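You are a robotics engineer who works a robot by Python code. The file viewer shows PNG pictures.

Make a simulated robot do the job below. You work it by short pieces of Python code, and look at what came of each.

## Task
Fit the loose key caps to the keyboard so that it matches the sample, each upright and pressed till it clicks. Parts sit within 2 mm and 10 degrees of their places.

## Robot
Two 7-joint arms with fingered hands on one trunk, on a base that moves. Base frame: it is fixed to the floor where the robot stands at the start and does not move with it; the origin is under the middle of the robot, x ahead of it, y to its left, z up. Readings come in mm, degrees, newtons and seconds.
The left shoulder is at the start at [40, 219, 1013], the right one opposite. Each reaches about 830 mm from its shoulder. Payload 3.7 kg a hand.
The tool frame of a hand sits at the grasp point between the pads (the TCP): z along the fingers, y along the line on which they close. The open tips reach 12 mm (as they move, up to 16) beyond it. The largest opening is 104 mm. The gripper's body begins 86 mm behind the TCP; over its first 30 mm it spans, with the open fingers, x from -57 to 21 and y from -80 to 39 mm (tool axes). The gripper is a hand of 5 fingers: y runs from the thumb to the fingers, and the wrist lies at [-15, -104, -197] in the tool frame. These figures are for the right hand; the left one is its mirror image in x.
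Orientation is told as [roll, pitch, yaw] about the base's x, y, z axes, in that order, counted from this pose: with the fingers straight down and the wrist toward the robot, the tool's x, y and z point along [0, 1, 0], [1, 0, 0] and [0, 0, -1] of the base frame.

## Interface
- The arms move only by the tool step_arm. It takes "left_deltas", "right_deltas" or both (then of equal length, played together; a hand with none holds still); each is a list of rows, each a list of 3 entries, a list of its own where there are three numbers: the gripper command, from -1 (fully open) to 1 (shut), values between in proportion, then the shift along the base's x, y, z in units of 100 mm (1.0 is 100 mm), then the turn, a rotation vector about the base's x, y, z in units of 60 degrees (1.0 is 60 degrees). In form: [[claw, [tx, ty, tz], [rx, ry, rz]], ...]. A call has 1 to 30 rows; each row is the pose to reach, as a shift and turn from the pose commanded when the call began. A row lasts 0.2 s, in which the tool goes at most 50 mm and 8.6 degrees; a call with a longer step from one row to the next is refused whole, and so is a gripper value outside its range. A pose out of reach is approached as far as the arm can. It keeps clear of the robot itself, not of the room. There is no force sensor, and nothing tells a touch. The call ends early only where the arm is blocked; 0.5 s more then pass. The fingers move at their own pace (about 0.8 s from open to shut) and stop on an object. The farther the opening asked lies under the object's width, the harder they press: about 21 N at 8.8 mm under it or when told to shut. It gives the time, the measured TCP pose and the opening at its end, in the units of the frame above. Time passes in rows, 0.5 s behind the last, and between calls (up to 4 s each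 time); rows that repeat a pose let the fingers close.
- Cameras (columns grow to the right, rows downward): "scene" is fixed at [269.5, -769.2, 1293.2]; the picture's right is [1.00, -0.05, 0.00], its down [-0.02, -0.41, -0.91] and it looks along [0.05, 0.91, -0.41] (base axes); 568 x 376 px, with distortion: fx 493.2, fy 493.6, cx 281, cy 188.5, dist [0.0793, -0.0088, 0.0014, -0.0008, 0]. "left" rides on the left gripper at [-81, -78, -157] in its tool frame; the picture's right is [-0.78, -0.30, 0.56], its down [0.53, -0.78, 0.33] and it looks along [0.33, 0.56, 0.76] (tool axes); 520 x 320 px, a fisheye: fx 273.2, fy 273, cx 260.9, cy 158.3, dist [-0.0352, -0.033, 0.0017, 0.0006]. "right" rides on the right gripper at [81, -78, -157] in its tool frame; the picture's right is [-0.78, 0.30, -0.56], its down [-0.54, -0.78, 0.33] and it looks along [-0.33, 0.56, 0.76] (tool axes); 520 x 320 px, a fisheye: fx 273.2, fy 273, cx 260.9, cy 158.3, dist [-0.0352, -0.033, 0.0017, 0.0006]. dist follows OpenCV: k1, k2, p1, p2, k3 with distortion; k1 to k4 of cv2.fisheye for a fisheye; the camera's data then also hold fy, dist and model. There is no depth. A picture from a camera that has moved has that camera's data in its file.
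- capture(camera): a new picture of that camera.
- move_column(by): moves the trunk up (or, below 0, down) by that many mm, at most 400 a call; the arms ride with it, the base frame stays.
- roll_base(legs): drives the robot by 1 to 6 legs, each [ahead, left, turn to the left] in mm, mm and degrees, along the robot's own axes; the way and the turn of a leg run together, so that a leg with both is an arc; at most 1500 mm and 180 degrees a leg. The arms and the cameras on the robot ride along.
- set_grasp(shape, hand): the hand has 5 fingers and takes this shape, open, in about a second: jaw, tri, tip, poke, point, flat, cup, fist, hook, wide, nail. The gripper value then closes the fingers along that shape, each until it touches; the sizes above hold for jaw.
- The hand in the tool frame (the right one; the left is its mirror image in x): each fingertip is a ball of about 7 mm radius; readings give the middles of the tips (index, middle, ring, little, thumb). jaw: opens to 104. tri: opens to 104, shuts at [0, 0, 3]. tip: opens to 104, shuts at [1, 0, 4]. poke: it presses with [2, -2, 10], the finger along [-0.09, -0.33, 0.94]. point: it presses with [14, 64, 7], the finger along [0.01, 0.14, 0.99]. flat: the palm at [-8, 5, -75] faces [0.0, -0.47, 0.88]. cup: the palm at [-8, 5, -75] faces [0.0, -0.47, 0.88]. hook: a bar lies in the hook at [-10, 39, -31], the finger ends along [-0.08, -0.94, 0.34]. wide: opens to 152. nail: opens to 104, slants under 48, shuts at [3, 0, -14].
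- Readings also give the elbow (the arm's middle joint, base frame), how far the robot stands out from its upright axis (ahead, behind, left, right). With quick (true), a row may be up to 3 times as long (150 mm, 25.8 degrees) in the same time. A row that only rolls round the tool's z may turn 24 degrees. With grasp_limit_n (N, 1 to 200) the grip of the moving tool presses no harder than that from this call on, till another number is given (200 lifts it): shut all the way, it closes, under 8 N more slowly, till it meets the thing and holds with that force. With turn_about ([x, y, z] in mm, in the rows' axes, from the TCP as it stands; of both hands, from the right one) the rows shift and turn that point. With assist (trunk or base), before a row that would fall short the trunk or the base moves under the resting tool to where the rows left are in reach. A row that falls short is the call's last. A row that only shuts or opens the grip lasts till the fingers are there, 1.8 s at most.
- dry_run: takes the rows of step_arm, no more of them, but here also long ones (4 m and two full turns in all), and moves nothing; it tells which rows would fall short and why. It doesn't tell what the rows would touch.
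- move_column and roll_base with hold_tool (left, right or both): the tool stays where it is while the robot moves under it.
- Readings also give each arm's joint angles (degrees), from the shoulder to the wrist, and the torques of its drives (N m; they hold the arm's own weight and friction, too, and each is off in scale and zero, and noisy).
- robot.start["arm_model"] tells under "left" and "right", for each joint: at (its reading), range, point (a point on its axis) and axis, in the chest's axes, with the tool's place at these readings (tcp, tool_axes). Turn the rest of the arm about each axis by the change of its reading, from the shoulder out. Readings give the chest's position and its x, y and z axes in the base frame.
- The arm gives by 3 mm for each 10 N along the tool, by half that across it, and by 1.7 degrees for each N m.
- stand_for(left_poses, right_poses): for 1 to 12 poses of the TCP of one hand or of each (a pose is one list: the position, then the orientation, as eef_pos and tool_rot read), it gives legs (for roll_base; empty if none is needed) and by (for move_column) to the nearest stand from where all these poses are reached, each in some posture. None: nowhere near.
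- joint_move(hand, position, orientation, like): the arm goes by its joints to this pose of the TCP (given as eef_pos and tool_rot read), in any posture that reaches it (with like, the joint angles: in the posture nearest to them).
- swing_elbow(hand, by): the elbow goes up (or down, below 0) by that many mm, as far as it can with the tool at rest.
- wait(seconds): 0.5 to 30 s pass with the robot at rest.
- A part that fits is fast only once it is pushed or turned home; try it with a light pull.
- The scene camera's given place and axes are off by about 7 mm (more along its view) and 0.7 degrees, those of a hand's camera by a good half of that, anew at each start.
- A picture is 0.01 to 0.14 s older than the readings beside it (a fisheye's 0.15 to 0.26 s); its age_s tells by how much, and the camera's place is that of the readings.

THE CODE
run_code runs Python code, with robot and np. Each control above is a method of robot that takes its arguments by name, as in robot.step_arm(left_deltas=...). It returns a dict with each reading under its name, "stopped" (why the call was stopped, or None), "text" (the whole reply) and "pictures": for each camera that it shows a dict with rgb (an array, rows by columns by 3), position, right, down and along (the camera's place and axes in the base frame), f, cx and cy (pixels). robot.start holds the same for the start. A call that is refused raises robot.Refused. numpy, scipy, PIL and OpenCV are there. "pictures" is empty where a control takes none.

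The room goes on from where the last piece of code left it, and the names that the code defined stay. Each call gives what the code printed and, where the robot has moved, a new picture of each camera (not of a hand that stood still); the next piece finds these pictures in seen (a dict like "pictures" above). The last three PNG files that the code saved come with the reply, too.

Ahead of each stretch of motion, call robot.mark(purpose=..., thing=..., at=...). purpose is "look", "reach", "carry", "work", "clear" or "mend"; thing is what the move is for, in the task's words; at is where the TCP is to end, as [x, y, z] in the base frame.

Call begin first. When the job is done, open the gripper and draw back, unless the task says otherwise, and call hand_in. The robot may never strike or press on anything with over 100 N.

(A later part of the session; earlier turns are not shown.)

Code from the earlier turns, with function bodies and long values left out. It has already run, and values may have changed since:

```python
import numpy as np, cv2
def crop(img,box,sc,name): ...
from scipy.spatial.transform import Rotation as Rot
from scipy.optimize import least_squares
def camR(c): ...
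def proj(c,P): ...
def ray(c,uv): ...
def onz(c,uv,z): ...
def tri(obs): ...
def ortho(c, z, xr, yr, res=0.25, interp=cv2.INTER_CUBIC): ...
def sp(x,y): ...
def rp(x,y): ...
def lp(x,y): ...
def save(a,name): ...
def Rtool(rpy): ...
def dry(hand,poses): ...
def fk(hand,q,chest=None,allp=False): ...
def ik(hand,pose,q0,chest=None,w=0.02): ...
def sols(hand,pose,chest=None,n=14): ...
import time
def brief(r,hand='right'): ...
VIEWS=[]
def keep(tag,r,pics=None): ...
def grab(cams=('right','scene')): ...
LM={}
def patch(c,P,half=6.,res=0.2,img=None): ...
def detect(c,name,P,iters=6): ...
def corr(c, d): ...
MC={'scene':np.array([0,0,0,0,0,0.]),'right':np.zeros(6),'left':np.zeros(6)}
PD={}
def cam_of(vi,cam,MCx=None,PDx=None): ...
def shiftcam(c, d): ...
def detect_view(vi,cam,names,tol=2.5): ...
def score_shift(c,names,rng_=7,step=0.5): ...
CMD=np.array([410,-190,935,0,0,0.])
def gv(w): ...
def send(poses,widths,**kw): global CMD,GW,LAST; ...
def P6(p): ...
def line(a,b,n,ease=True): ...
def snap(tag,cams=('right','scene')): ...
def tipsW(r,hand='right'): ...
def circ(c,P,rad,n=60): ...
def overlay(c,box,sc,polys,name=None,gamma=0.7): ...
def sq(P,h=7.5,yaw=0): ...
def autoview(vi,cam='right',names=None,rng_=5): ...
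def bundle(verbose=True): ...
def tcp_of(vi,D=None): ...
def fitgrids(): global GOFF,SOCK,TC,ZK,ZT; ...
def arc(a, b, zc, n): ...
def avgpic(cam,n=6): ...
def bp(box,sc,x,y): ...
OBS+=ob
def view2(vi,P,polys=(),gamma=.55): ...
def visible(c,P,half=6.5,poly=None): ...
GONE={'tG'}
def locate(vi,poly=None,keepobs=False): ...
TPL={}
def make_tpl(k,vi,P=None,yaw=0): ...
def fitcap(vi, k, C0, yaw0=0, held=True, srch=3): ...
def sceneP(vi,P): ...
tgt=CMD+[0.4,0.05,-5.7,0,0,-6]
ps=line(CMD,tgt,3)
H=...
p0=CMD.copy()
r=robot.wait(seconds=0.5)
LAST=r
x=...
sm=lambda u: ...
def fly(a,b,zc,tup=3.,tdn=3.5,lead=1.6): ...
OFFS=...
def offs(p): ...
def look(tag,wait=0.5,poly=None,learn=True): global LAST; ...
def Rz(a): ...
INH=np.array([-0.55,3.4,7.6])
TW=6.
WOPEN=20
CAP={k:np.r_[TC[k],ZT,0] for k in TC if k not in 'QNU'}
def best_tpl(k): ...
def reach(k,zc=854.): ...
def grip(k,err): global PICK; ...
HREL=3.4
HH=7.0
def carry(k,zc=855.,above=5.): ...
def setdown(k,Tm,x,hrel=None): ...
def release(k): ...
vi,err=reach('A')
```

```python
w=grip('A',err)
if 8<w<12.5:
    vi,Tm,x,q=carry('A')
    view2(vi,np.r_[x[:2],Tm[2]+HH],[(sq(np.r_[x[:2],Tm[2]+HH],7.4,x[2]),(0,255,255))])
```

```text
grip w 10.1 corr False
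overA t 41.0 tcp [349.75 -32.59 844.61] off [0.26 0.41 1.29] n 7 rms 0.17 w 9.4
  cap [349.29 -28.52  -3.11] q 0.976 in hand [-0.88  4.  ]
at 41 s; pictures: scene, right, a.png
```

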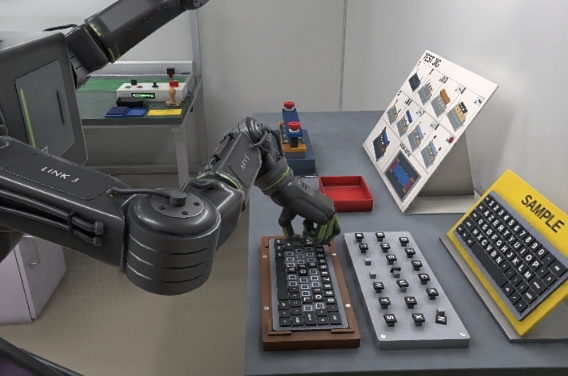

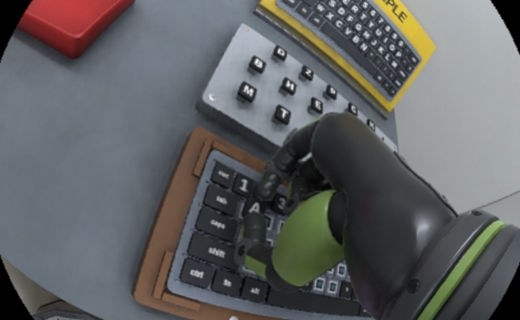

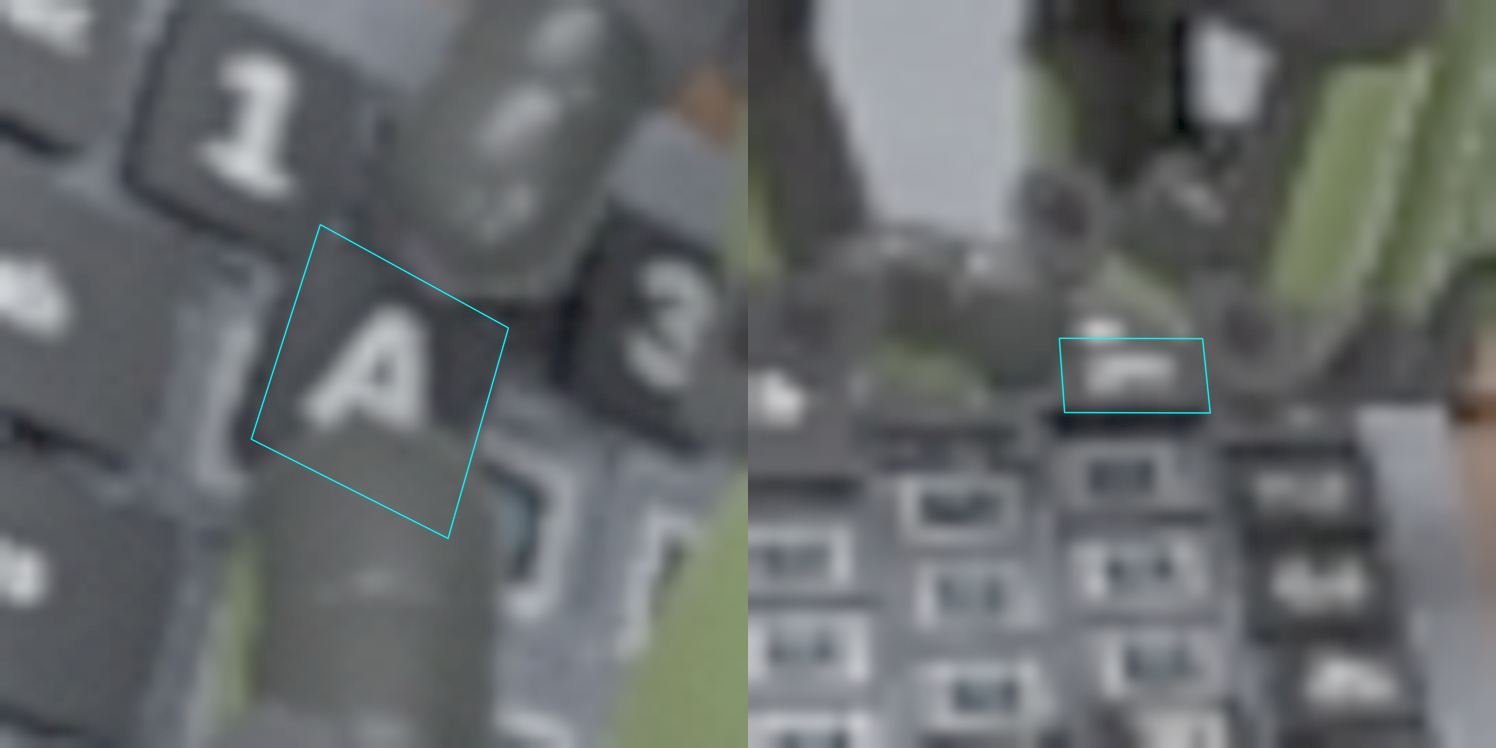

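```python
WIDE={'kesc':(0,-1.5,6.),'ktab':(1,-1.25,7.),'kcaps':(2,-1.125,9.),'kshift':(3,-.875,9.),'kctrl':(4,-1.375,7.),'kfn':(4,-.125,6.),'kalt':(4,1.125,6.)}
for n,(j,i,hw) in WIDE.items(): LM[n]=np.array([365.27-17.4*j,-28.93-17.43*i,ZK])
def detect(c,name,P,iters=6):
    P=np.array(P,float); hx=hy=5.5
    if name[0]=='d': hx=hy=4.
    if name in WIDE: hx,hy=4.4,WIDE[name][2]
    rgb=c['rgb'].astype(np.float32)
    for it in range(iters):
        X,Y=np.meshgrid(P[0]+np.linspace(hx,-hx,45),P[1]+np.linspace(hy,-hy,55),indexing='ij')
        uv=proj(c,np.stack([X,Y,np.full_like(X,P[2])],-1)).astype(np.float32)
        if not(uv.min()>1 and uv[...,0].max()<rgb.shape[1]-2 and uv[...,1].max()<rgb.shape[0]-2): return None
        im=cv2.remap(rgb,uv[...,0],uv[...,1],cv2.INTER_CUBIC)
        if name[0]=='d':
            s=im[...,2]-im[...,0]
            if s.max()<25: return None
            s=np.clip(s-(0.5*s.max()+0.5*np.median(s)),0,None)
        else:
            g=im.mean(-1); lo=np.percentile(g,10)
            if g.max()-lo<50: return None
            s=np.clip(g-(lo+0.25*(g.max()-lo)),0,None)
        P[0]=(s*X).sum()/s.sum(); P[1]=(s*Y).sum()/s.sum()
    return P
tags={v['tag']:i for i,v in enumerate(VIEWS)}; print(tags)
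for n in WIDE:
    Ps=[detect(cam_of(i,'right'),n,LM[n]) for i in (tags['overG'],tags['relG'])]; LM[n]=np.mean(Ps,0); print(n,np.round(Ps,2)[:,:2].tolist())
g0=set(GONE); OBS=[o for o in OBS if o[0]<2]
for i in (0,1): OBS+=detect_view(i,'right',[n for n in WIDE if visible(cam_of(i,'right'),LM[n],7)],1.)
for tg,gone in (('preS3',{'tS'}),('gripS',{'tS'}),('preG',{'tS'}),('atG2',{'tS'}),('overG',{'tS','tG'}),('relG',{'tS','tG'}),('atA',{'tS','tG'}),('overA',{'tS','tG','tA'})):
    GONE=gone; print(tg,locate(tags[tg],keepobs=True))
GONE=g0; sS=LM['tS'].copy()
t0=time.time(); bundle(); print(time.time()-t0); fitgrids()
for tg in ('preS3','gripS','preG','atG2','overG','relG','atA','overA'): print(tg,tcp_of(tags[tg]).round(2))
```

```text
{'start': 0, 'hover': 1, 'preS': 2, 'preS2': 3, 'preS3': 4, 'gripS': 5, 'overS': 6, 'preG': 7, 'atG': 8, 'atG2': 9, 'gripG': 10, 'overG': 11, 'atsockG': 12, 'relG': 13, 'atA': 14, 'overA': 15}
kesc [[365.59, -2.05], [365.6, -2.23]]
ktab [[347.67, -6.66], [347.63, -6.76]]
kcaps [[330.93, -9.06], [330.9, -9.16]]
kshift [[313.0, -13.86], [312.97, -13.76]]
kctrl [[295.34, -4.89], [295.3, -4.79]]
kfn [[295.41, -26.39], [295.49, -26.45]]
kalt [[295.31, -48.49], [295.33, -48.56]]
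preS3 (array([ 442.66287998, -223.85174132,  872.75245727]), 27, np.float64(0.04))
gripS (array([ 441.21711325, -225.85009788,  854.55504653]), 23, np.float64(0.05))
preG (array([ 441.25162129, -112.09124548,  862.96018566]), 17, np.float64(0.06))
atG2 (array([ 441.17654993, -114.86360206,  839.79421865]), 17, np.float64(0.07))
overG (array([ 330.5201159 , -106.39733748,  843.86805817]), 24, np.float64(0.09))
relG (array([ 330.97087609, -107.08237247,  852.52110839]), 26, np.float64(0.1))
atA (array([442.17147036, -77.37385058, 840.28764325]), 8, np.float64(0.12))
overA (array([349.09139674, -32.44092429, 845.12996332]), 12, np.float64(0.14))
scene [-4.07  0.63 -1.63 -0.17 -0.41 -0.02]
right [ 2.54 -3.18  1.2  -0.42  0.22 -0.08]
left [ 1.85  2.73 -0.04 -0.1   0.09  0.03]
(0, 'left') 34 rms 0.06 max 0.13 [ 0.01 -0.5   0.04 -0.01 -0.02 -0.03]
(0, 'right') 62 rms 0.06 max 0.17 [-0.41 -0.92 -0.26 -0.03  0.01  0.05]
(0, 'scene') 31 rms 0.11 max 0.37 [0.]
(1, 'left') 34 rms 0.09 max 0.31 [-0.27  0.49 -0.23  0.01  0.03  0.03]
(1, 'right') 61 rms 0.05 max 0.2 [ 0.79 -0.88  0.04 -0.13 -0.05  0.  ]
(4, 'right') 27 rms 0.04 max 0.12 [-0.08  0.66 -0.91 -0.01 -0.02 -0.05]
(5, 'right') 23 rms 0.05 max 0.13 [ 0.56  0.67 -0.03 -0.   -0.01 -0.05]
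(7, 'right') 17 rms 0.04 max 0.08 [ 0.46  0.07  0.25  0.    0.   -0.04]
(9, 'right') 17 rms 0.04 max 0.14 [-0.42  0.1  -0.11 -0.04 -0.    0.01]
(11, 'right') 24 rms 0.08 max 0.22 [ 0.19 -0.17  0.61 -0.    0.03 -0.04]
(13, 'right') 26 rms 0.08 max 0.26 [-0.58  0.18 -0.3   0.09  0.04  0.08]
(14, 'right') 8 rms 0.07 max 0.15 [ 0.26  0.54  0.45  0.05  0.07 -0.04]
(15, 'right') 12 rms 0.11 max 0.25 [-0.36 -0.3   0.43  0.03 -0.03  0.06]
z tray caps 847.27 keys 842.39 domes 839.99
7.691105842590332
kb [[ 3.65013e+02 -2.92320e+01]
 [-1.74040e+01  1.10000e-02]
 [ 2.30000e-02 -1.74380e+01]] [0.05 0.06]
{'I': [0.2, 0.0], 'O': [0.1, 0.2], '0': [0.1, 0.2], '8': [0.1, 0.2], 'V': [0.3, 0.1]}
tray [[ 4.42284e+02  1.68900e+00]
 [ 3.80410e+01  2.73000e-01]
 [-5.00000e-03 -3.79330e+01]]
{'M': [0.1, 0.3], 'T': [1.2, 0.3], 'A': [-0.2, 0.2], 'G': [-0.1, 0.5], 'W': [0.1, 0.3], 'Y': [0.8, 0.3], 'S': [-0.0, 0.0], 'B': [0.1, 0.3], 'H': [0.1, 0.1], 'E': [0.0, 0.7], 'J': [-0.4, -0.6], 'X': [0.0, 0.0], 'D': [-0.0, 0.1], 'Z': [-0.1, -0.1], 'P': [0.8, 0.3], 'C': [0.0, 0.5], 'K': [0.1, 0.6]}
847.2730026350732 842.401872923476 839.9923732920595
preS3 [ 442.73 -223.93  872.38]
gripS [ 441.27 -225.92  854.17]
preG [ 441.48 -112.12  862.65]
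atG2 [ 441.39 -114.89  839.48]
overG [ 330.78 -106.26  843.54]
relG [ 331.28 -107.01  852.2 ]
atA [442.52 -77.44 839.95]
overA [349.5  -32.39 844.83]
at 41 s; pictures: none, as the robot has not moved
```

```python
OFFS=[(a,b+[.25,0,-.32]) for a,b in OFFS[:-1]]+[(CMD[:3].copy(),tcp_of(15)-CMD[:3])]
INH=np.array([-1.0,3.05,7.7])
CAP={k:np.r_[TC[k],ZT,0] for k in TC if k not in 'QNU'}
P=detect(cam_of(15,'scene'),'tS',LM['tS']+[-1.5,0,0]); P0_=detect(cam_of(0,'scene'),'tS',LM['tS']); print(P-P0_)
CAP['S'][:2]+=(P-P0_)[:2]; LM['tS']=LM['tS']+(P-P0_)
vi=15; Tm=tcp_of(vi); x,q=fitcap(vi,'A',np.r_[SOCK['A'],Tm[2]+HH]); print(x,q,Rz(6)[:2,:2]@(x[:2]-Tm[:2]),SOCK['A'])
setdown('A',Tm,x)
vi,Tm=look('sockA'); x,q=fitcap(vi,'A',np.r_[SOCK['A'],Tm[2]+HH]); print(x,q,'to go',SOCK['A']-x[:2],Tm[2]+HH-ZK)
view2(vi,np.r_[x[:2],Tm[2]+HH],[(sq(np.r_[x[:2],Tm[2]+HH],7.4,x[2]),(0,255,255))])
```

```text
[-1.25209942  0.02675544  0.        ]
[348.44567304 -28.69610041  -3.15717838] 0.9761346928882718 [-1.43402446  3.56228202] [347.60881922 -29.2209813 ]
sockA t 42.6 tcp [349.5  -33.37 838.67] off [0.64 0.09 1.38] n 12 rms 0.13 w 9.4
[347.9038048  -29.94091502  -0.53159613] 0.9757161144072835 to go [-0.29498558  0.71993373] 3.2729940950802074
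at 43 s; pictures: scene, right, a.png
```

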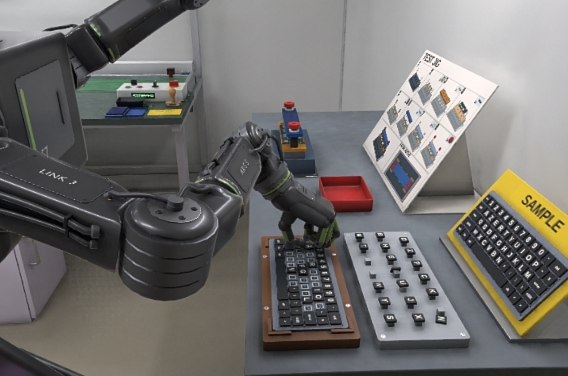

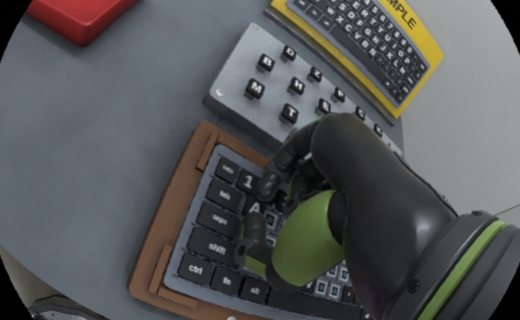

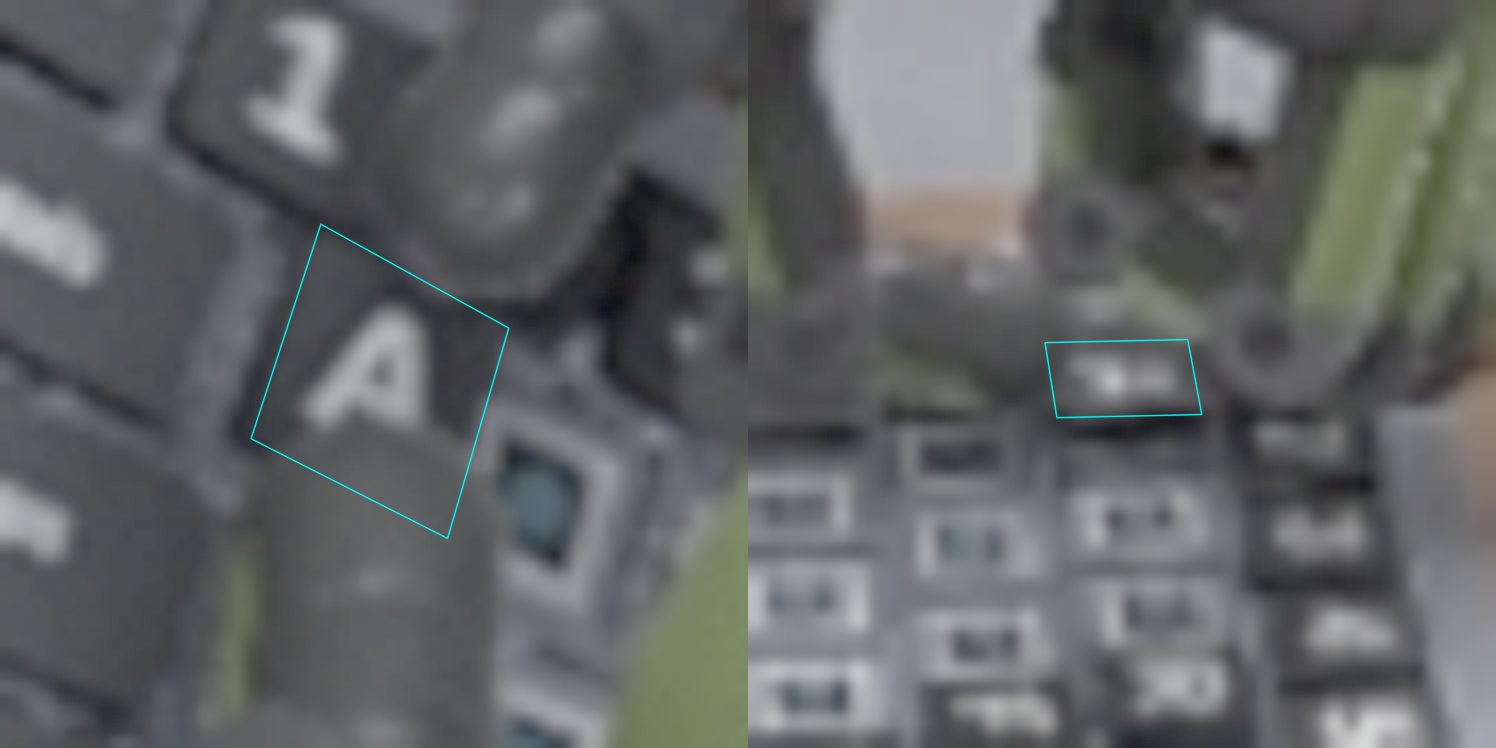

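```python
def release(k,d=None):
    pre=[]
    if d is not None: pre=[CMD+np.r_[d,0,0,0,0]]*2
    p0=pre[0].copy() if pre else CMD.copy()
    if pre: send(pre,[0,0])
    robot.mark(purpose='clear',thing='key cap '+k,at=[float(v) for v in p0[:3]+[0,0,15]])
    send([p0,p0+[0,0,1,0,0,0],p0+[0,0,7,0,0,0],p0+[0,0,15,0,0,0]],[WOPEN]*4)
from scipy.ndimage import map_coordinates, gaussian_filter
from scipy.optimize import minimize
def fit3(views,k,C0,held=False):
    # x,y,z,yaw of a cap from several (view, camera) pairs
    Uv,T=TPL[k]; data=[]
    for vi,cam in views:
        c=cam_of(vi,cam); g=c['rgb'].astype(np.float32).mean(-1)
        TT=gaussian_filter(T.reshape(57,57),(2.5,7),mode='nearest').ravel() if cam=='scene' else T
        m=(Uv[:,0]>-2.0) if (held and cam=='right') else np.ones(len(T),bool)
        data.append((c,g,Uv[m],TT[m]))
    def qs(x):
        out=[]
        for c,g,U,TT in data:
            uv=proj(c,x[:3]+U@Rz(x[3]).T); out.append(np.corrcoef(map_coordinates(g,[uv[:,1],uv[:,0]],order=1),TT)[0,1])
        return np.array(out)
    x=np.array(C0,float)
    s=minimize(lambda x:-qs(x).sum(),x,method='Nelder-Mead',options=dict(initial_simplex=np.vstack([x,x+np.diag([.5,.5,.7,3])]),xatol=.01,fatol=1e-6))
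    return s.x,qs(s.x)
print(fit3([(vi,'right'),(vi,'scene')],'A',np.r_[x[:2],Tm[2]+HH,0],True))
release('A',SOCK['A']-x[:2])
vr,_=look('relA',wait=0,learn=False)
x,q=fit3([(vr,'right'),(vr,'scene')],'A',np.r_[SOCK['A'],ZK+1.3,0]); print('A',(x-np.r_[SOCK['A'],ZK,0]).round(2),q.round(2))
x,q=fit3([(13,'right'),(13,'scene')],'G',np.r_[SOCK['G'],ZK+1.3,0]); print('G',(x-np.r_[SOCK['G'],ZK,0]).round(2),q.round(2))
vi,err=reach('S'); make_tpl('S',4,P=detect(cam_of(4,'right'),'tS',np.r_[TC['S'],ZT]))
print(fitcap(vi,'S',CAP['S'][:3],held=False),CAP['S'])
view2(vi,CAP['S'][:3],[(sq(CAP['S'][:3],7.4),(0,255,255))])
```

```text
(array([ 3.47955262e+02, -3.00231959e+01,  8.45526676e+02,  3.76666105e-01]), array([0.97548173, 0.92799415]))
relA t 45.0 tcp [349.23 -32.3  851.81] off [ 0.66  0.44 -0.49] n 14 rms 0.13 w 19.0
A [-0.32 -0.29  1.26 -4.32] [0.97 0.91]
G [ 0.49 -0.13  0.93 -5.49] [0.98 0.93]
atS t 48.9 tcp [ 441.51 -228.74  839.25] off [-0.72  0.83  0.45] n 17 rms 0.09 w 19.0
  err [ 0.17 -0.28  0.33]
(array([ 440.96325098, -225.6051129 ,    5.70644871]), np.float64(0.9871919733468482)) [ 441.00033077 -225.87990317  847.27300264    0.        ]
at 49 s; pictures: scene, right, a.png
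```

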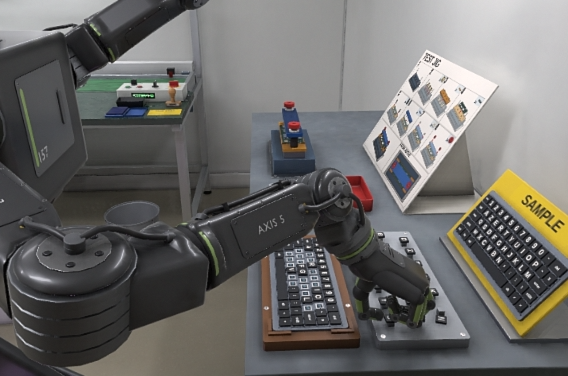

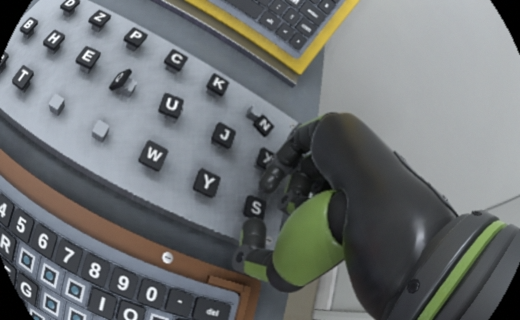

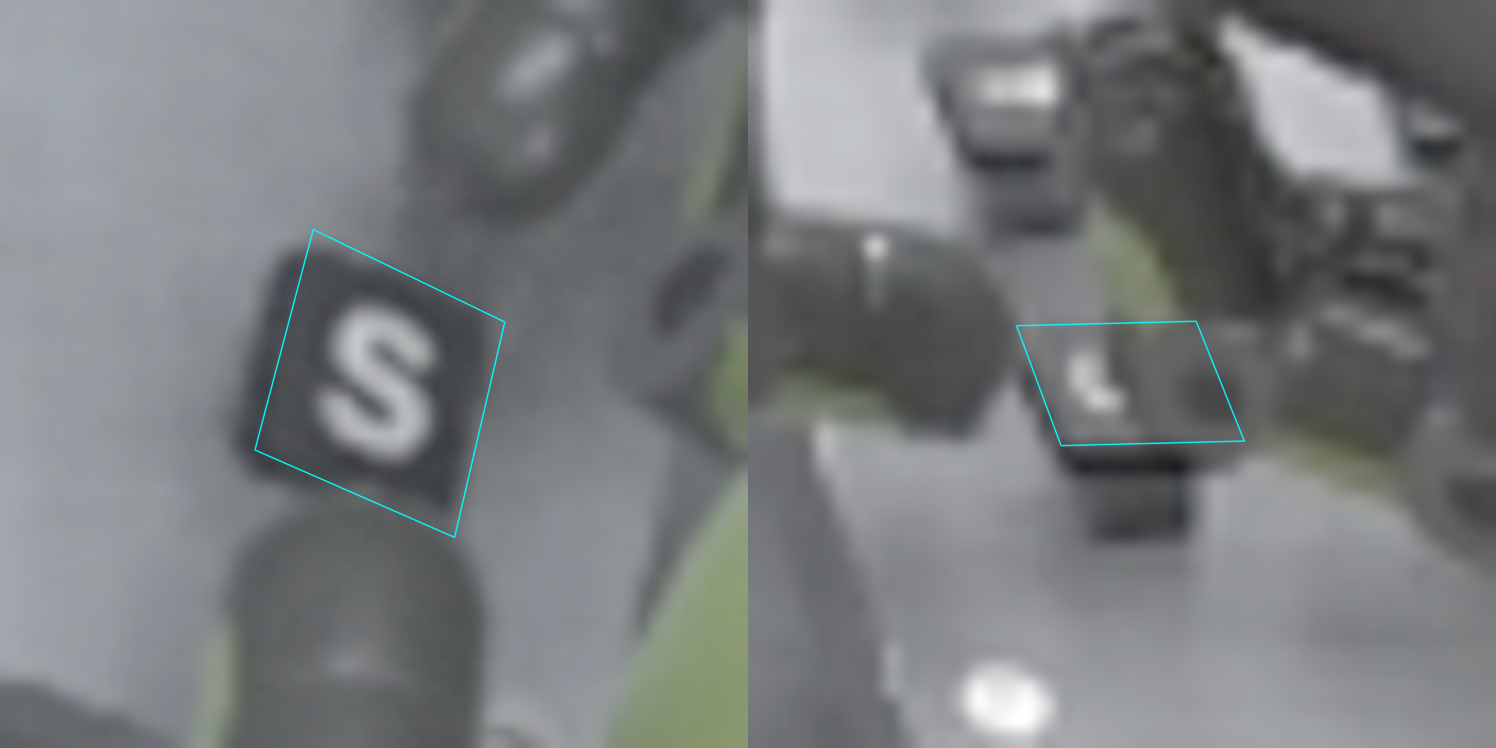

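```python
print('A right only',fitcap(vr,'A',np.r_[SOCK['A'],ZK+1.3],held=False),SOCK['A'])
PAN=[]
def panel(vi,P,polys=(),gamma=.6):
    ims=[]
    for cam,hw,sc in (('right',36,5),('scene',20,9)):
        c=cam_of(vi,cam); u=proj(c,np.array(P,float)).round().astype(int)
        ims.append(overlay(c,(u[0]-hw,u[1]-hw,u[0]+hw,u[1]+hw),sc,list(polys),None,gamma))
    PAN.append(np.vstack(ims))
def flush():
    if PAN: save(np.hstack(PAN[-5:]),'a.png')
    PAN.clear()
REST={}
def place(k,hrel=None,tol=0.8):
    vi,Tm,x,q=carry(k)
    inh=Rz(TW)[:2,:2]@(x[:2]-Tm[:2])
    if q<.9 or LAST['right_width']<8 or abs(x[2])>14 or np.abs(inh-INH[:2]).max()>2.5:
        panel(vi,np.r_[x[:2],Tm[2]+HH]); print('  HALT at carry'); return False
    setdown(k,Tm,x,hrel)
    vi,Tm=look('sock'+k); x,q=fitcap(vi,k,np.r_[SOCK[k],Tm[2]+HH]); d=SOCK[k]-x[:2]
    print('  to go',d.round(2),'yaw',x[2].round(1),'q',round(q,3),'h',(Tm[2]+HH-ZK).round(2))
    panel(vi,np.r_[x[:2],Tm[2]+HH],[(sq(np.r_[x[:2],Tm[2]+HH],7.4,x[2]),(0,255,255))])
    if q<.9 or np.abs(d).max()>2 or abs(x[2])>5: print('  HALT at socket'); return False
    release(k,d if np.abs(d).max()>tol else None)
    vr,_=look('rel'+k,wait=0,learn=False)
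    x,q=fitcap(vr,k,np.r_[SOCK[k],ZK+1.2],held=False); d=x[:2]-SOCK[k]; REST[k]=x
    print('  REST',k,d.round(2),'yaw',x[2].round(1),'q',round(q,3))
    panel(vr,np.r_[SOCK[k],ZK+1.2],[(sq(np.r_[SOCK[k],ZK+1.2],7.4),(0,255,255))])
    return q>.88 and np.abs(d).max()<1.5 and abs(x[2])<7
w=grip('S',err)
if 8<w<12.5: print(place('S'))
flush()
```

```text
A right only (array([347.49134403, -29.49220916,  -4.05377447]), np.float64(0.9811615177673217)) [347.60881922 -29.2209813 ]
  grip w 9.3 corr False
overS t 54.1 tcp [331.63 -54.33 843.24] off [0.88 0.18 0.78] n 17 rms 0.11 w 9.4
  cap [330.58 -49.95   0.39] q 0.975 in hand [-1.5   4.25]
sockS t 55.5 tcp [330.21 -54.7  839.04] off [-0.19  0.87  1.02] n 17 rms 0.08 w 9.4
  to go [ 0.97 -0.04] yaw 2.0 q 0.977 h 3.64
relS t 58.2 tcp [331.29 -55.37 850.35] off [-0.08  0.23 -2.68] n 16 rms 0.09 w 19.9
  REST S [0.07 0.3 ] yaw -0.0 q 0.991
True
at 58 s; pictures: scene, right, a.png
```

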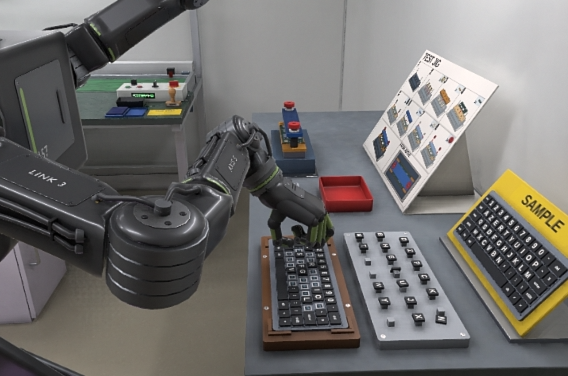

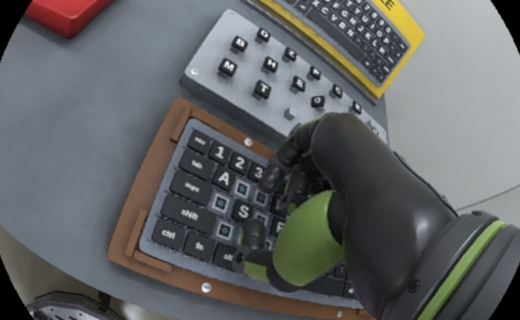

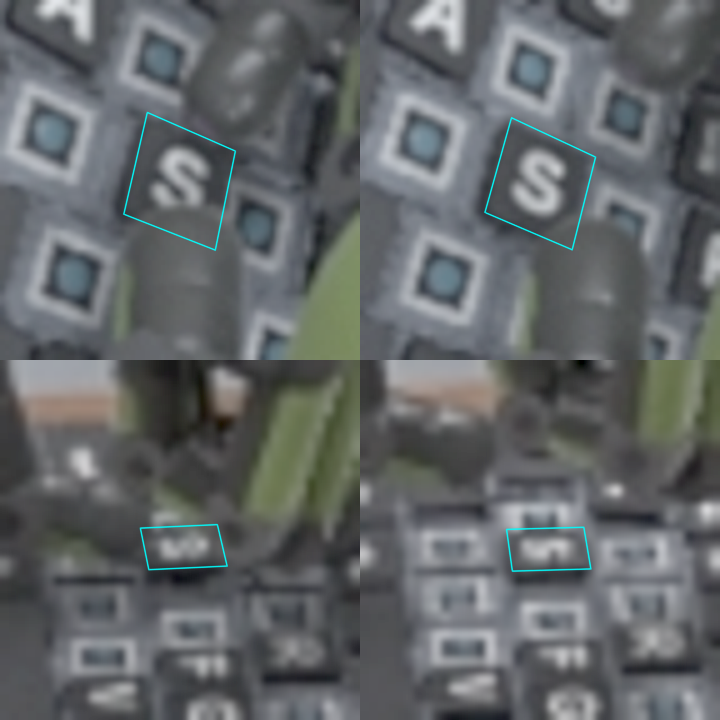

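```python
def locate(vi,poly=None,keepobs=False,extra=(),prior=None):
    c0=corr(VIEWS[vi]['pics']['right'],MC['right']); key=(vi,'right'); PD[key]=np.zeros(6)
    d0=np.zeros(6); pn=np.array([1.2,1.2,2.,.15,.15,.15])
    if prior is not None: d0[:3]=prior-tcp_of(vi); pn=np.array([.7,.7,.35,.1,.1,.1])
    c=shiftcam(c0,d0)
    nm=[n for n in LM if n not in GONE and n[0]!='d' and visible(c,LM[n],7.5,poly)]+list(extra)
    nm=list(dict.fromkeys(nm))
    if not nm: PD[key]=d0; return tcp_of(vi),0,9.
    _,dx,dy=score_shift(c,nm,3.5 if prior is None else 2,0.5); PD[key]=d0+[-dx,-dy,0,0,0,0.]
    for tol in (3.,1.5,0.7):
        ob=detect_view(vi,'right',nm,tol)
        if not ob: PD[key]=d0; return tcp_of(vi),0,9.
        X=np.array([LM[o[2]] for o in ob]); uv=np.array([o[3] for o in ob])
        PD[key]=least_squares(lambda d:np.r_[((proj(shiftcam(c0,d),X)-uv)/0.12).ravel(),(d-d0)/pn],PD[key],loss='soft_l1',f_scale=1.5).x
    e=np.sqrt(((proj(cam_of(vi,'right'),X)-uv)**2).mean())
    if keepobs: OBS.extend(ob)
    VIEWS[vi]['ob']=ob
    return tcp_of(vi),len(ob),round(e,2)
def look(tag,wait=0.5,poly=None,learn=True,extra=()):
    global LAST
    if wait: LAST=robot.wait(seconds=wait)
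    vi=snap(tag); VIEWS[vi]['cmd']=CMD.copy(); VIEWS[vi]['gone']=set(GONE)
    T,n,e=locate(vi,poly,extra=extra,prior=CMD[:3]+offs(CMD) if (wait and learn) else None)
    if learn and n>=5 and e<.2: OFFS.append((CMD[:3].copy(),T-CMD[:3]))
    print(tag,'t',LAST['time_s'],'tcp',T.round(2),'off',(T-CMD[:3]).round(2),'n',n,'rms',e,'w',LAST['right_width'])
    return vi,T
def reach(k,zc=854.):
    C=CAP[k]; yaw=C[3]-TW; T=C[:3]-Rz(yaw)@INH; tgt=np.r_[T-offs(T),0,0,yaw]
    robot.mark(purpose='reach',thing='key cap '+k,at=[float(v) for v in tgt[:3]])
    ps=fly(CMD,tgt,zc); send(ps,[WOPEN]*len(ps))
    vi,Tm=look('at'+k,extra=['t'+k]); err=T-Tm
    x,q=fitcap(vi,k,C[:3],C[3],held=False); print('  err',err.round(2),'cap',(x-C[[0,1,3]]).round(2),round(q,3))
    panel(vi,C[:3],[(sq(C[:3],7.4,C[3]),(0,255,255))])
    ok=q>.93 and np.abs(x[:2]-C[:2]).max()<1.2 and np.abs(err).max()<2.2
    return ok,err
def cycle(k,hrel=None):
    if k not in TPL: best_tpl(k)
    ok,err=reach(k)
    if not ok: print('  HALT at pick'); return False
    w=grip(k,err)
    if not 8<w<12.5: print('  HALT at grip'); return False
    return place(k,hrel)
ok=cycle('M'); print(ok); flush()
```

```text
atM t 60.5 tcp [ 4.4257e+02 -5.4000e-01  8.3943e+02] off [-0.76  1.55  0.67] n 1 rms 0.01 w 19.9
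  err [ 0.39 -0.91  0.15] cap [-0.08  0.04  0.19] 0.968
  grip w 9.6 corr False
overM t 65.9 tcp [ 332.15 -194.93  844.11] off [ 0.33 -0.68  0.92] n 30 rms 0.12 w 9.6
  cap [ 331.95 -191.3    -2.98] q 0.962 in hand [-0.58  3.59]
sockM t 67.2 tcp [ 330.58 -193.62  838.41] off [ 0.1  -0.16  0.53] n 30 rms 0.14 w 8.7
  to go [ 1.08 -0.41] yaw -2.5 q 0.968 h 3.01
relM t 69.6 tcp [ 330.92 -193.91  851.55] off [-0.64 -0.05 -1.33] n 31 rms 0.11 w 19.8
  REST M [-0.22 -0.49] yaw -3.2 q 0.974
True
at 70 s; pictures: scene, right, a.png
```

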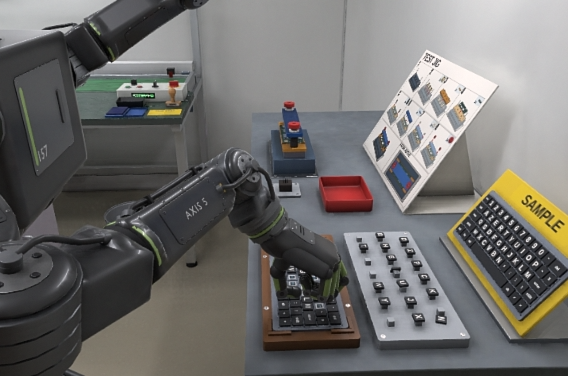

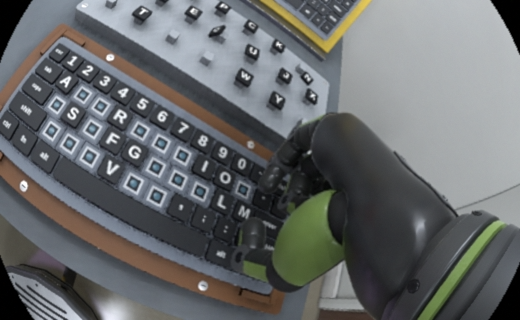

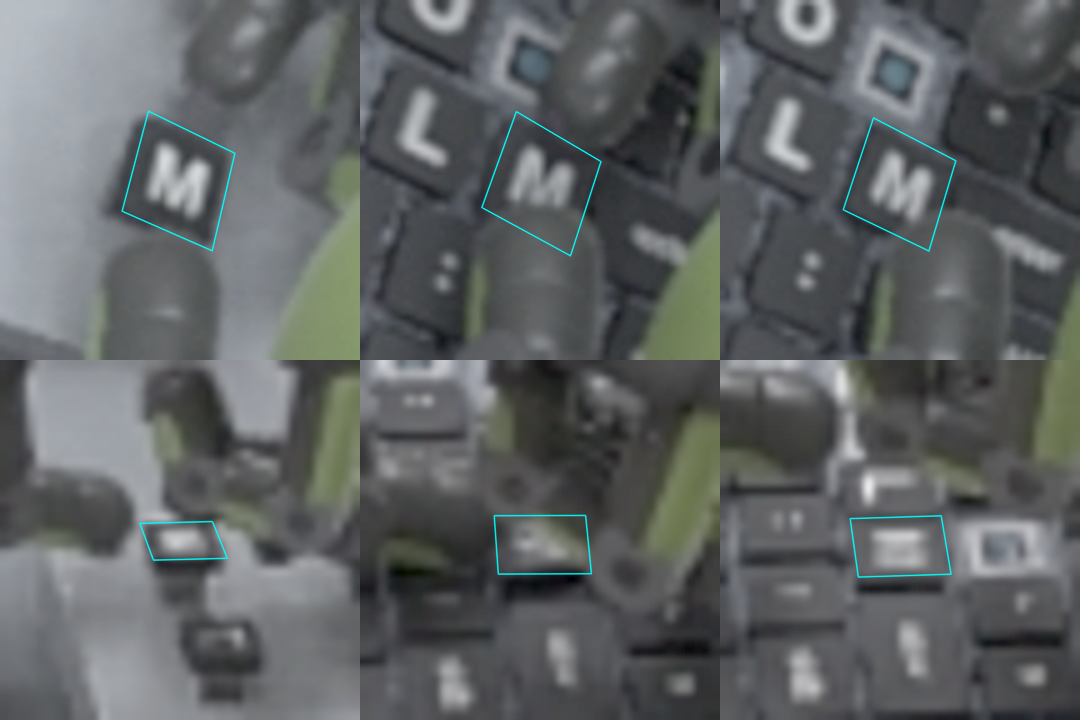

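```python
HREL=3.8
ok=cycle('W'); print(ok); flush()
```

```text
atW t 72.0 tcp [ 444.01 -153.96  839.06] off [ 0.5   0.16 -0.12] n 14 rms 0.15 w 21.1
  err [-1.07  0.78  0.51] cap [ 0.2   0.09 -1.05] 0.975
  grip w 9.3 corr True
overW t 77.0 tcp [313.67 -45.36 844.07] off [0.48 0.53 0.87] n 15 rms 0.11 w 8.8
  cap [312.84 -41.7   -7.84] q 0.949 in hand [-1.2   3.55]
sockW t 78.8 tcp [313.84 -46.11 838.99] off [0.18 0.21 0.66] n 14 rms 0.1 w 9.1
  to go [0.51 0.22] yaw 3.4 q 0.957 h 3.59
relW t 80.7 tcp [313.79 -45.83 853.01] off [ 0.13  0.49 -0.33] n 14 rms 0.12 w 20.8
  REST W [-0.27 -0.49] yaw 3.3 q 0.967
True
at 81 s; pictures: scene, right, a.png
```

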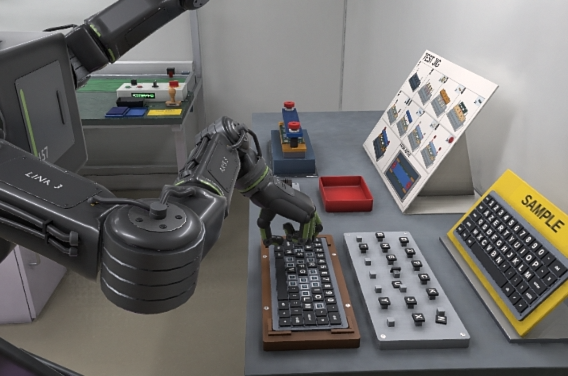

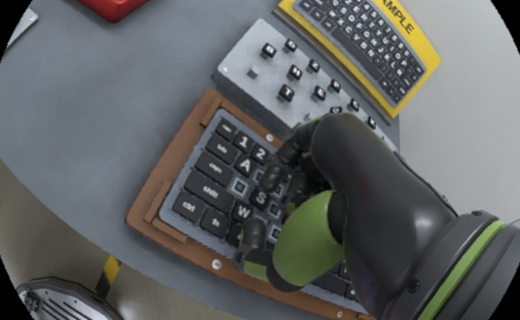

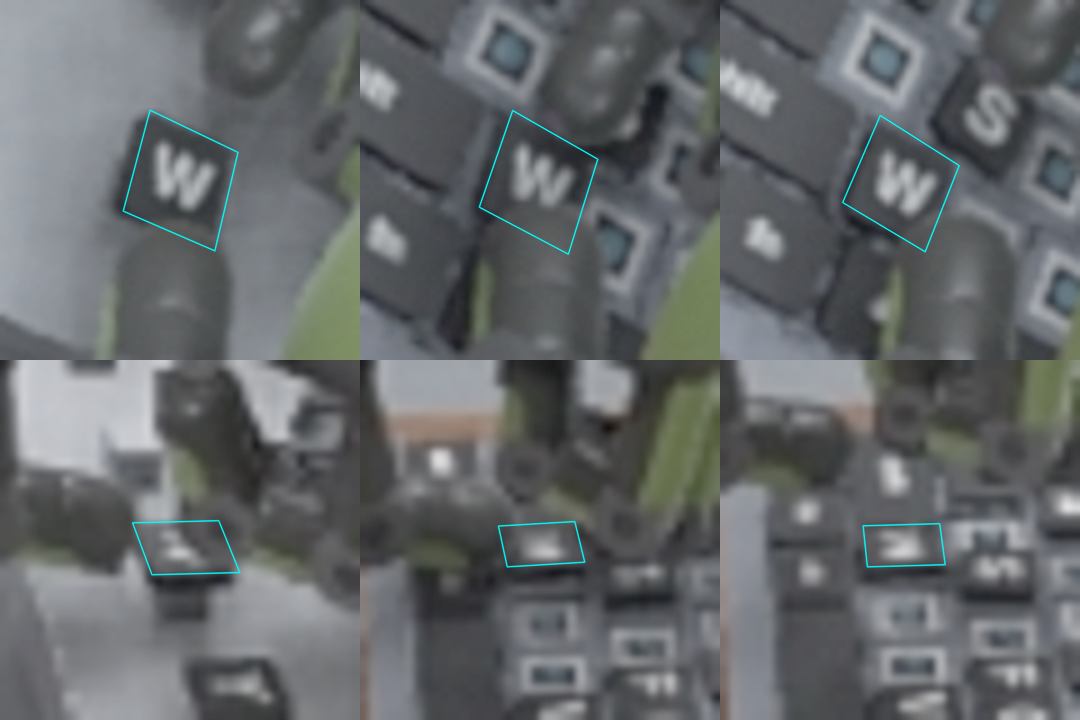

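```python
robot.mark(purpose='reach',thing='key cap W',at=[float(SOCK['W'][0]),float(SOCK['W'][1]-2),868])
tgt=np.r_[SOCK['W']+[-1,-2.5],868,0,0,0]
send(line(CMD,tgt,2),[WOPEN]*2)
r=robot.set_grasp(shape='poke',hand='right'); LAST=r; brief(r)
r=robot.wait(seconds=0.5); LAST=r; brief(r)
vi,Tm=look('poke0',wait=0,learn=False)
T=tipsW(r); T=T+(Tm-np.array(r['right_eef_pos']))
view2(vi,T[0],[(circ(cam_of(vi,'right'),T[0],6.1),(255,0,0)),(circ(cam_of(vi,'scene'),T[0],6.1),(0,255,0))])
```

```text
t 83.2 stop None pos [311.9, -44.7, 867.8] rot [0.1, 0.2, 0.1] w 0.0
  tips [[1.0, 5.9, 4.3], [-8.5, -2.8, -42.3], [-24.9, -6.9, -49.2], [-37.9, -8.2, -56.8], [10.6, -0.3, -39.4]] q [77.2, 27.9, -84.6, 114.0, 42.6, -90.1, 83.6]
t 83.7 stop None pos [312.1, -44.7, 867.8] rot [0.1, 0.2, 0.1] w 0.0
  tips [[2.4, 1.5, 2.8], [-8.4, -4.1, -47.4], [-25.4, -7.4, -54.6], [-36.8, -9.7, -61.8], [6.1, -3.3, -40.5]] q [77.2, 27.9, -84.6, 114.0, 42.6, -90.1, 83.6]
poke0 t 83.7 tcp [312.33 -44.26 868.48] off [0.51 0.52 0.48] n 13 rms 0.09 w 0.0
at 84 s; pictures: scene, right, a.png
```

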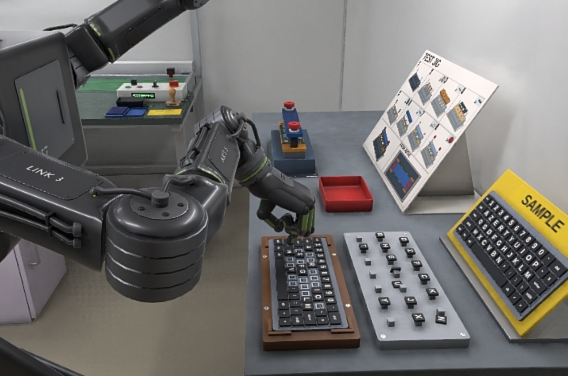

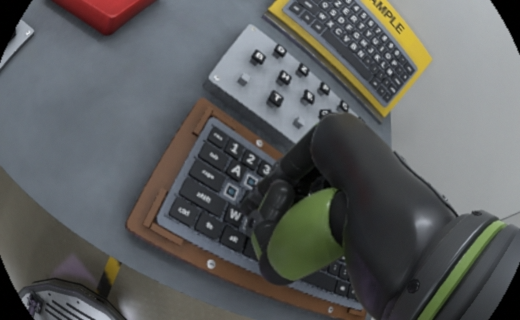

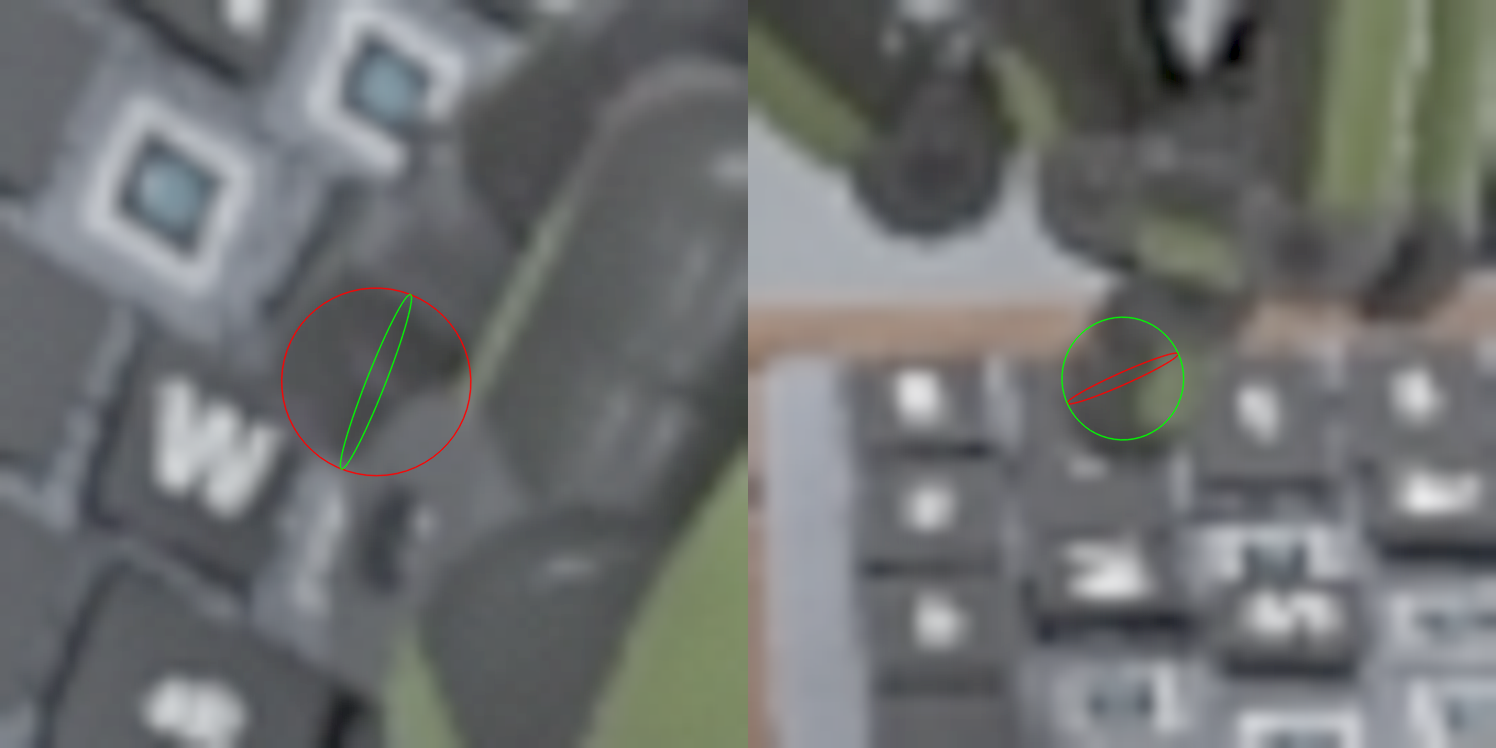

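```python
POKEPOLY=np.array([(335,108),(305,120),(280,148),(255,175),(238,198),(236,215),(248,235),(250,265),(268,290),(300,295),(345,278),(378,312),(395,330),(530,330),(530,205),(460,205),(400,143),(360,113)],np.float32)
PK=np.array([-4.0,-2.0,11.3])
def pokepose(k,dz,xy=None):
    T=np.r_[SOCK[k] if xy is None else xy,ZK+dz]+PK; return np.r_[T-offs(T),0,0,0]
xy=REST['W'][:2]
robot.mark(purpose='work',thing='key cap W',at=[float(v) for v in pokepose('W',-4)[:3]])
ps=[pokepose('W',z,xy) for z in (9,4,1,-1.5,-4)]
tq0=np.array(LAST['right_joint torques'])
r=send(ps,[0]*5); brief(r)
vi,Tm=look('pressW',poly=POKEPOLY,learn=False); brief(LAST); print(CMD,np.array(LAST['right_joint torques'])-tq0)
view2(vi,np.r_[SOCK['W'],ZK],[(sq(np.r_[SOCK['W'],ZK],7.4),(0,255,255))])
```

```text
t 84.9 stop None pos [310.1, -45.3, 854.1] rot [0.3, -0.3, 0.2] w 0.0
  tips [[2.2, -1.0, 3.3], [-8.4, -4.1, -47.4], [-25.4, -7.4, -54.6], [-36.8, -9.7, -61.8], [6.1, -3.3, -40.5]] q [75.5, 28.2, -85.5, 114.3, 40.1, -89.2, 84.5]
pressW t 85.4 tcp [310.59 -44.63 854.81] off [2.37 0.56 5.96] n 15 rms 0.14 w 0.0
t 85.4 stop None pos [309.4, -46.5, 853.2] rot [0.3, -0.3, 0.2] w 0.0
  tips [[1.3, 0.1, 2.9], [-8.4, -4.1, -47.4], [-25.4, -7.4, -54.6], [-36.8, -9.7, -61.8], [6.1, -3.3, -40.5]] q [75.4, 28.2, -85.6, 114.3, 40.1, -89.2, 84.5]
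[308.2278214  -45.18103203 848.85512463   0.           0.
   0.        ] [-5.44  0.07 -4.55 -0.01  0.9   0.15 -0.07]
at 85 s; pictures: scene, right, a.png
```

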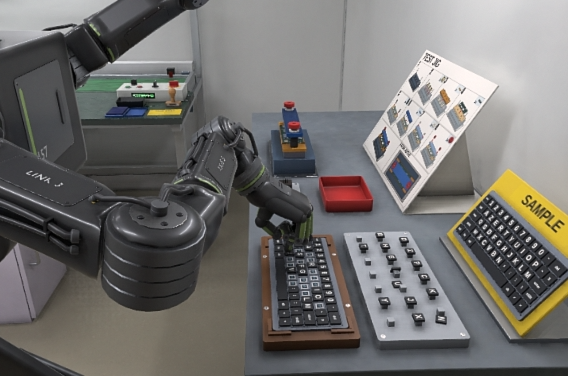

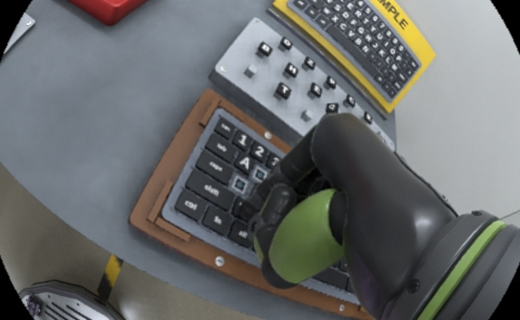

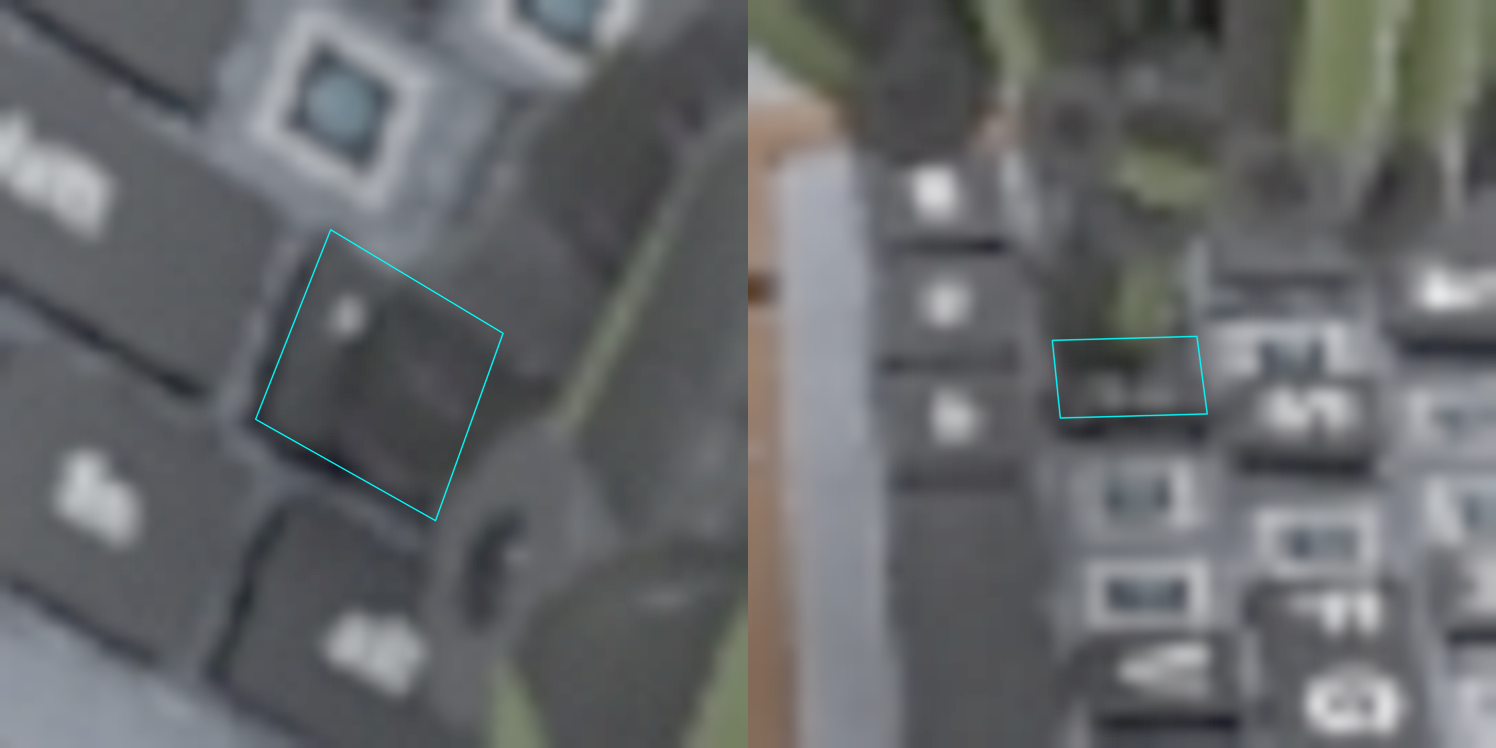

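```python
robot.mark(purpose='reach',thing='key cap S',at=[float(v) for v in pokepose('S',10)[:3]])
a=CMD.copy(); b=pokepose('S',10,REST['S'][:2])
ps=[a+[0,0,5,0,0,0],a+[0,0,11,0,0,0],(a+b)/2*[1,1,0,1,1,1]+[0,0,b[2],0,0,0],b]
send(ps,[0]*4)
vi,Tm=look('afterW',poly=POKEPOLY)
def height(vi,k,z0=.6):
    xr,q=fitcap(vi,k,np.r_[SOCK[k],ZK+z0],held=False,srch=1.2)
    cR=cam_of(vi,'right'); cS=cam_of(vi,'scene')
    Pl=np.r_[xr[:2]+GOFF[k],ZK+z0]; Q=detect(cS,'t',Pl)
    if Q is None: return xr[:2]-SOCK[k],xr[2],q,None
    P,res=tri([(cR,proj(cR,Pl)),(cS,proj(cS,Q))])
    return (P-np.r_[SOCK[k]+GOFF[k],ZK]).round(2),xr[2].round(1),round(q,3),res
tags={v['tag']:i for i,v in enumerate(VIEWS)}
for k in 'WA':
    print(k,'before',height(tags['poke0'],k)); print(k,'after',height(vi,k))
view2(vi,np.r_[SOCK['W'],ZK],[(sq(np.r_[SOCK['W'],ZK],7.4),(0,255,255))])
a=overlay(cam_of(tags['relM'],'scene'),(265,235,335,275),16,[],None,.6); b=overlay(cam_of(tags['poke0'],'scene'),(265,235,335,275),16,[],None,.6); c=overlay(cam_of(vi,'scene'),(265,235,335,275),16,[],None,.6)
save(np.vstack([b,c]),'b.png')
```

```text
afterW t 87.2 tcp [325.81 -53.05 863.65] off [-0.18  0.11  0.86] n 15 rms 0.11 w 0.0
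W before (array([-0.16, -0.37,  0.69]), np.float64(2.6), np.float64(0.941), [array([-0. ,  0.1]), array([ 0.1, -0. ])])
W after (array([-0.16, -0.2 , -0.13]), np.float64(1.7), np.float64(0.967), [array([-0.1,  0.3]), array([ 0.1, -0. ])])
A before (array([-0.36, -0.19,  1.22]), np.float64(-3.7), np.float64(0.964), [array([-0.1,  0.3]), array([ 0.1, -0.1])])
A after (array([-0.47, -0.16,  1.29]), np.float64(-3.6), np.float64(0.975), [array([-0.2,  0.4]), array([ 0.2, -0.1])])
at 87 s; pictures: scene, right, a.png, b.png
```

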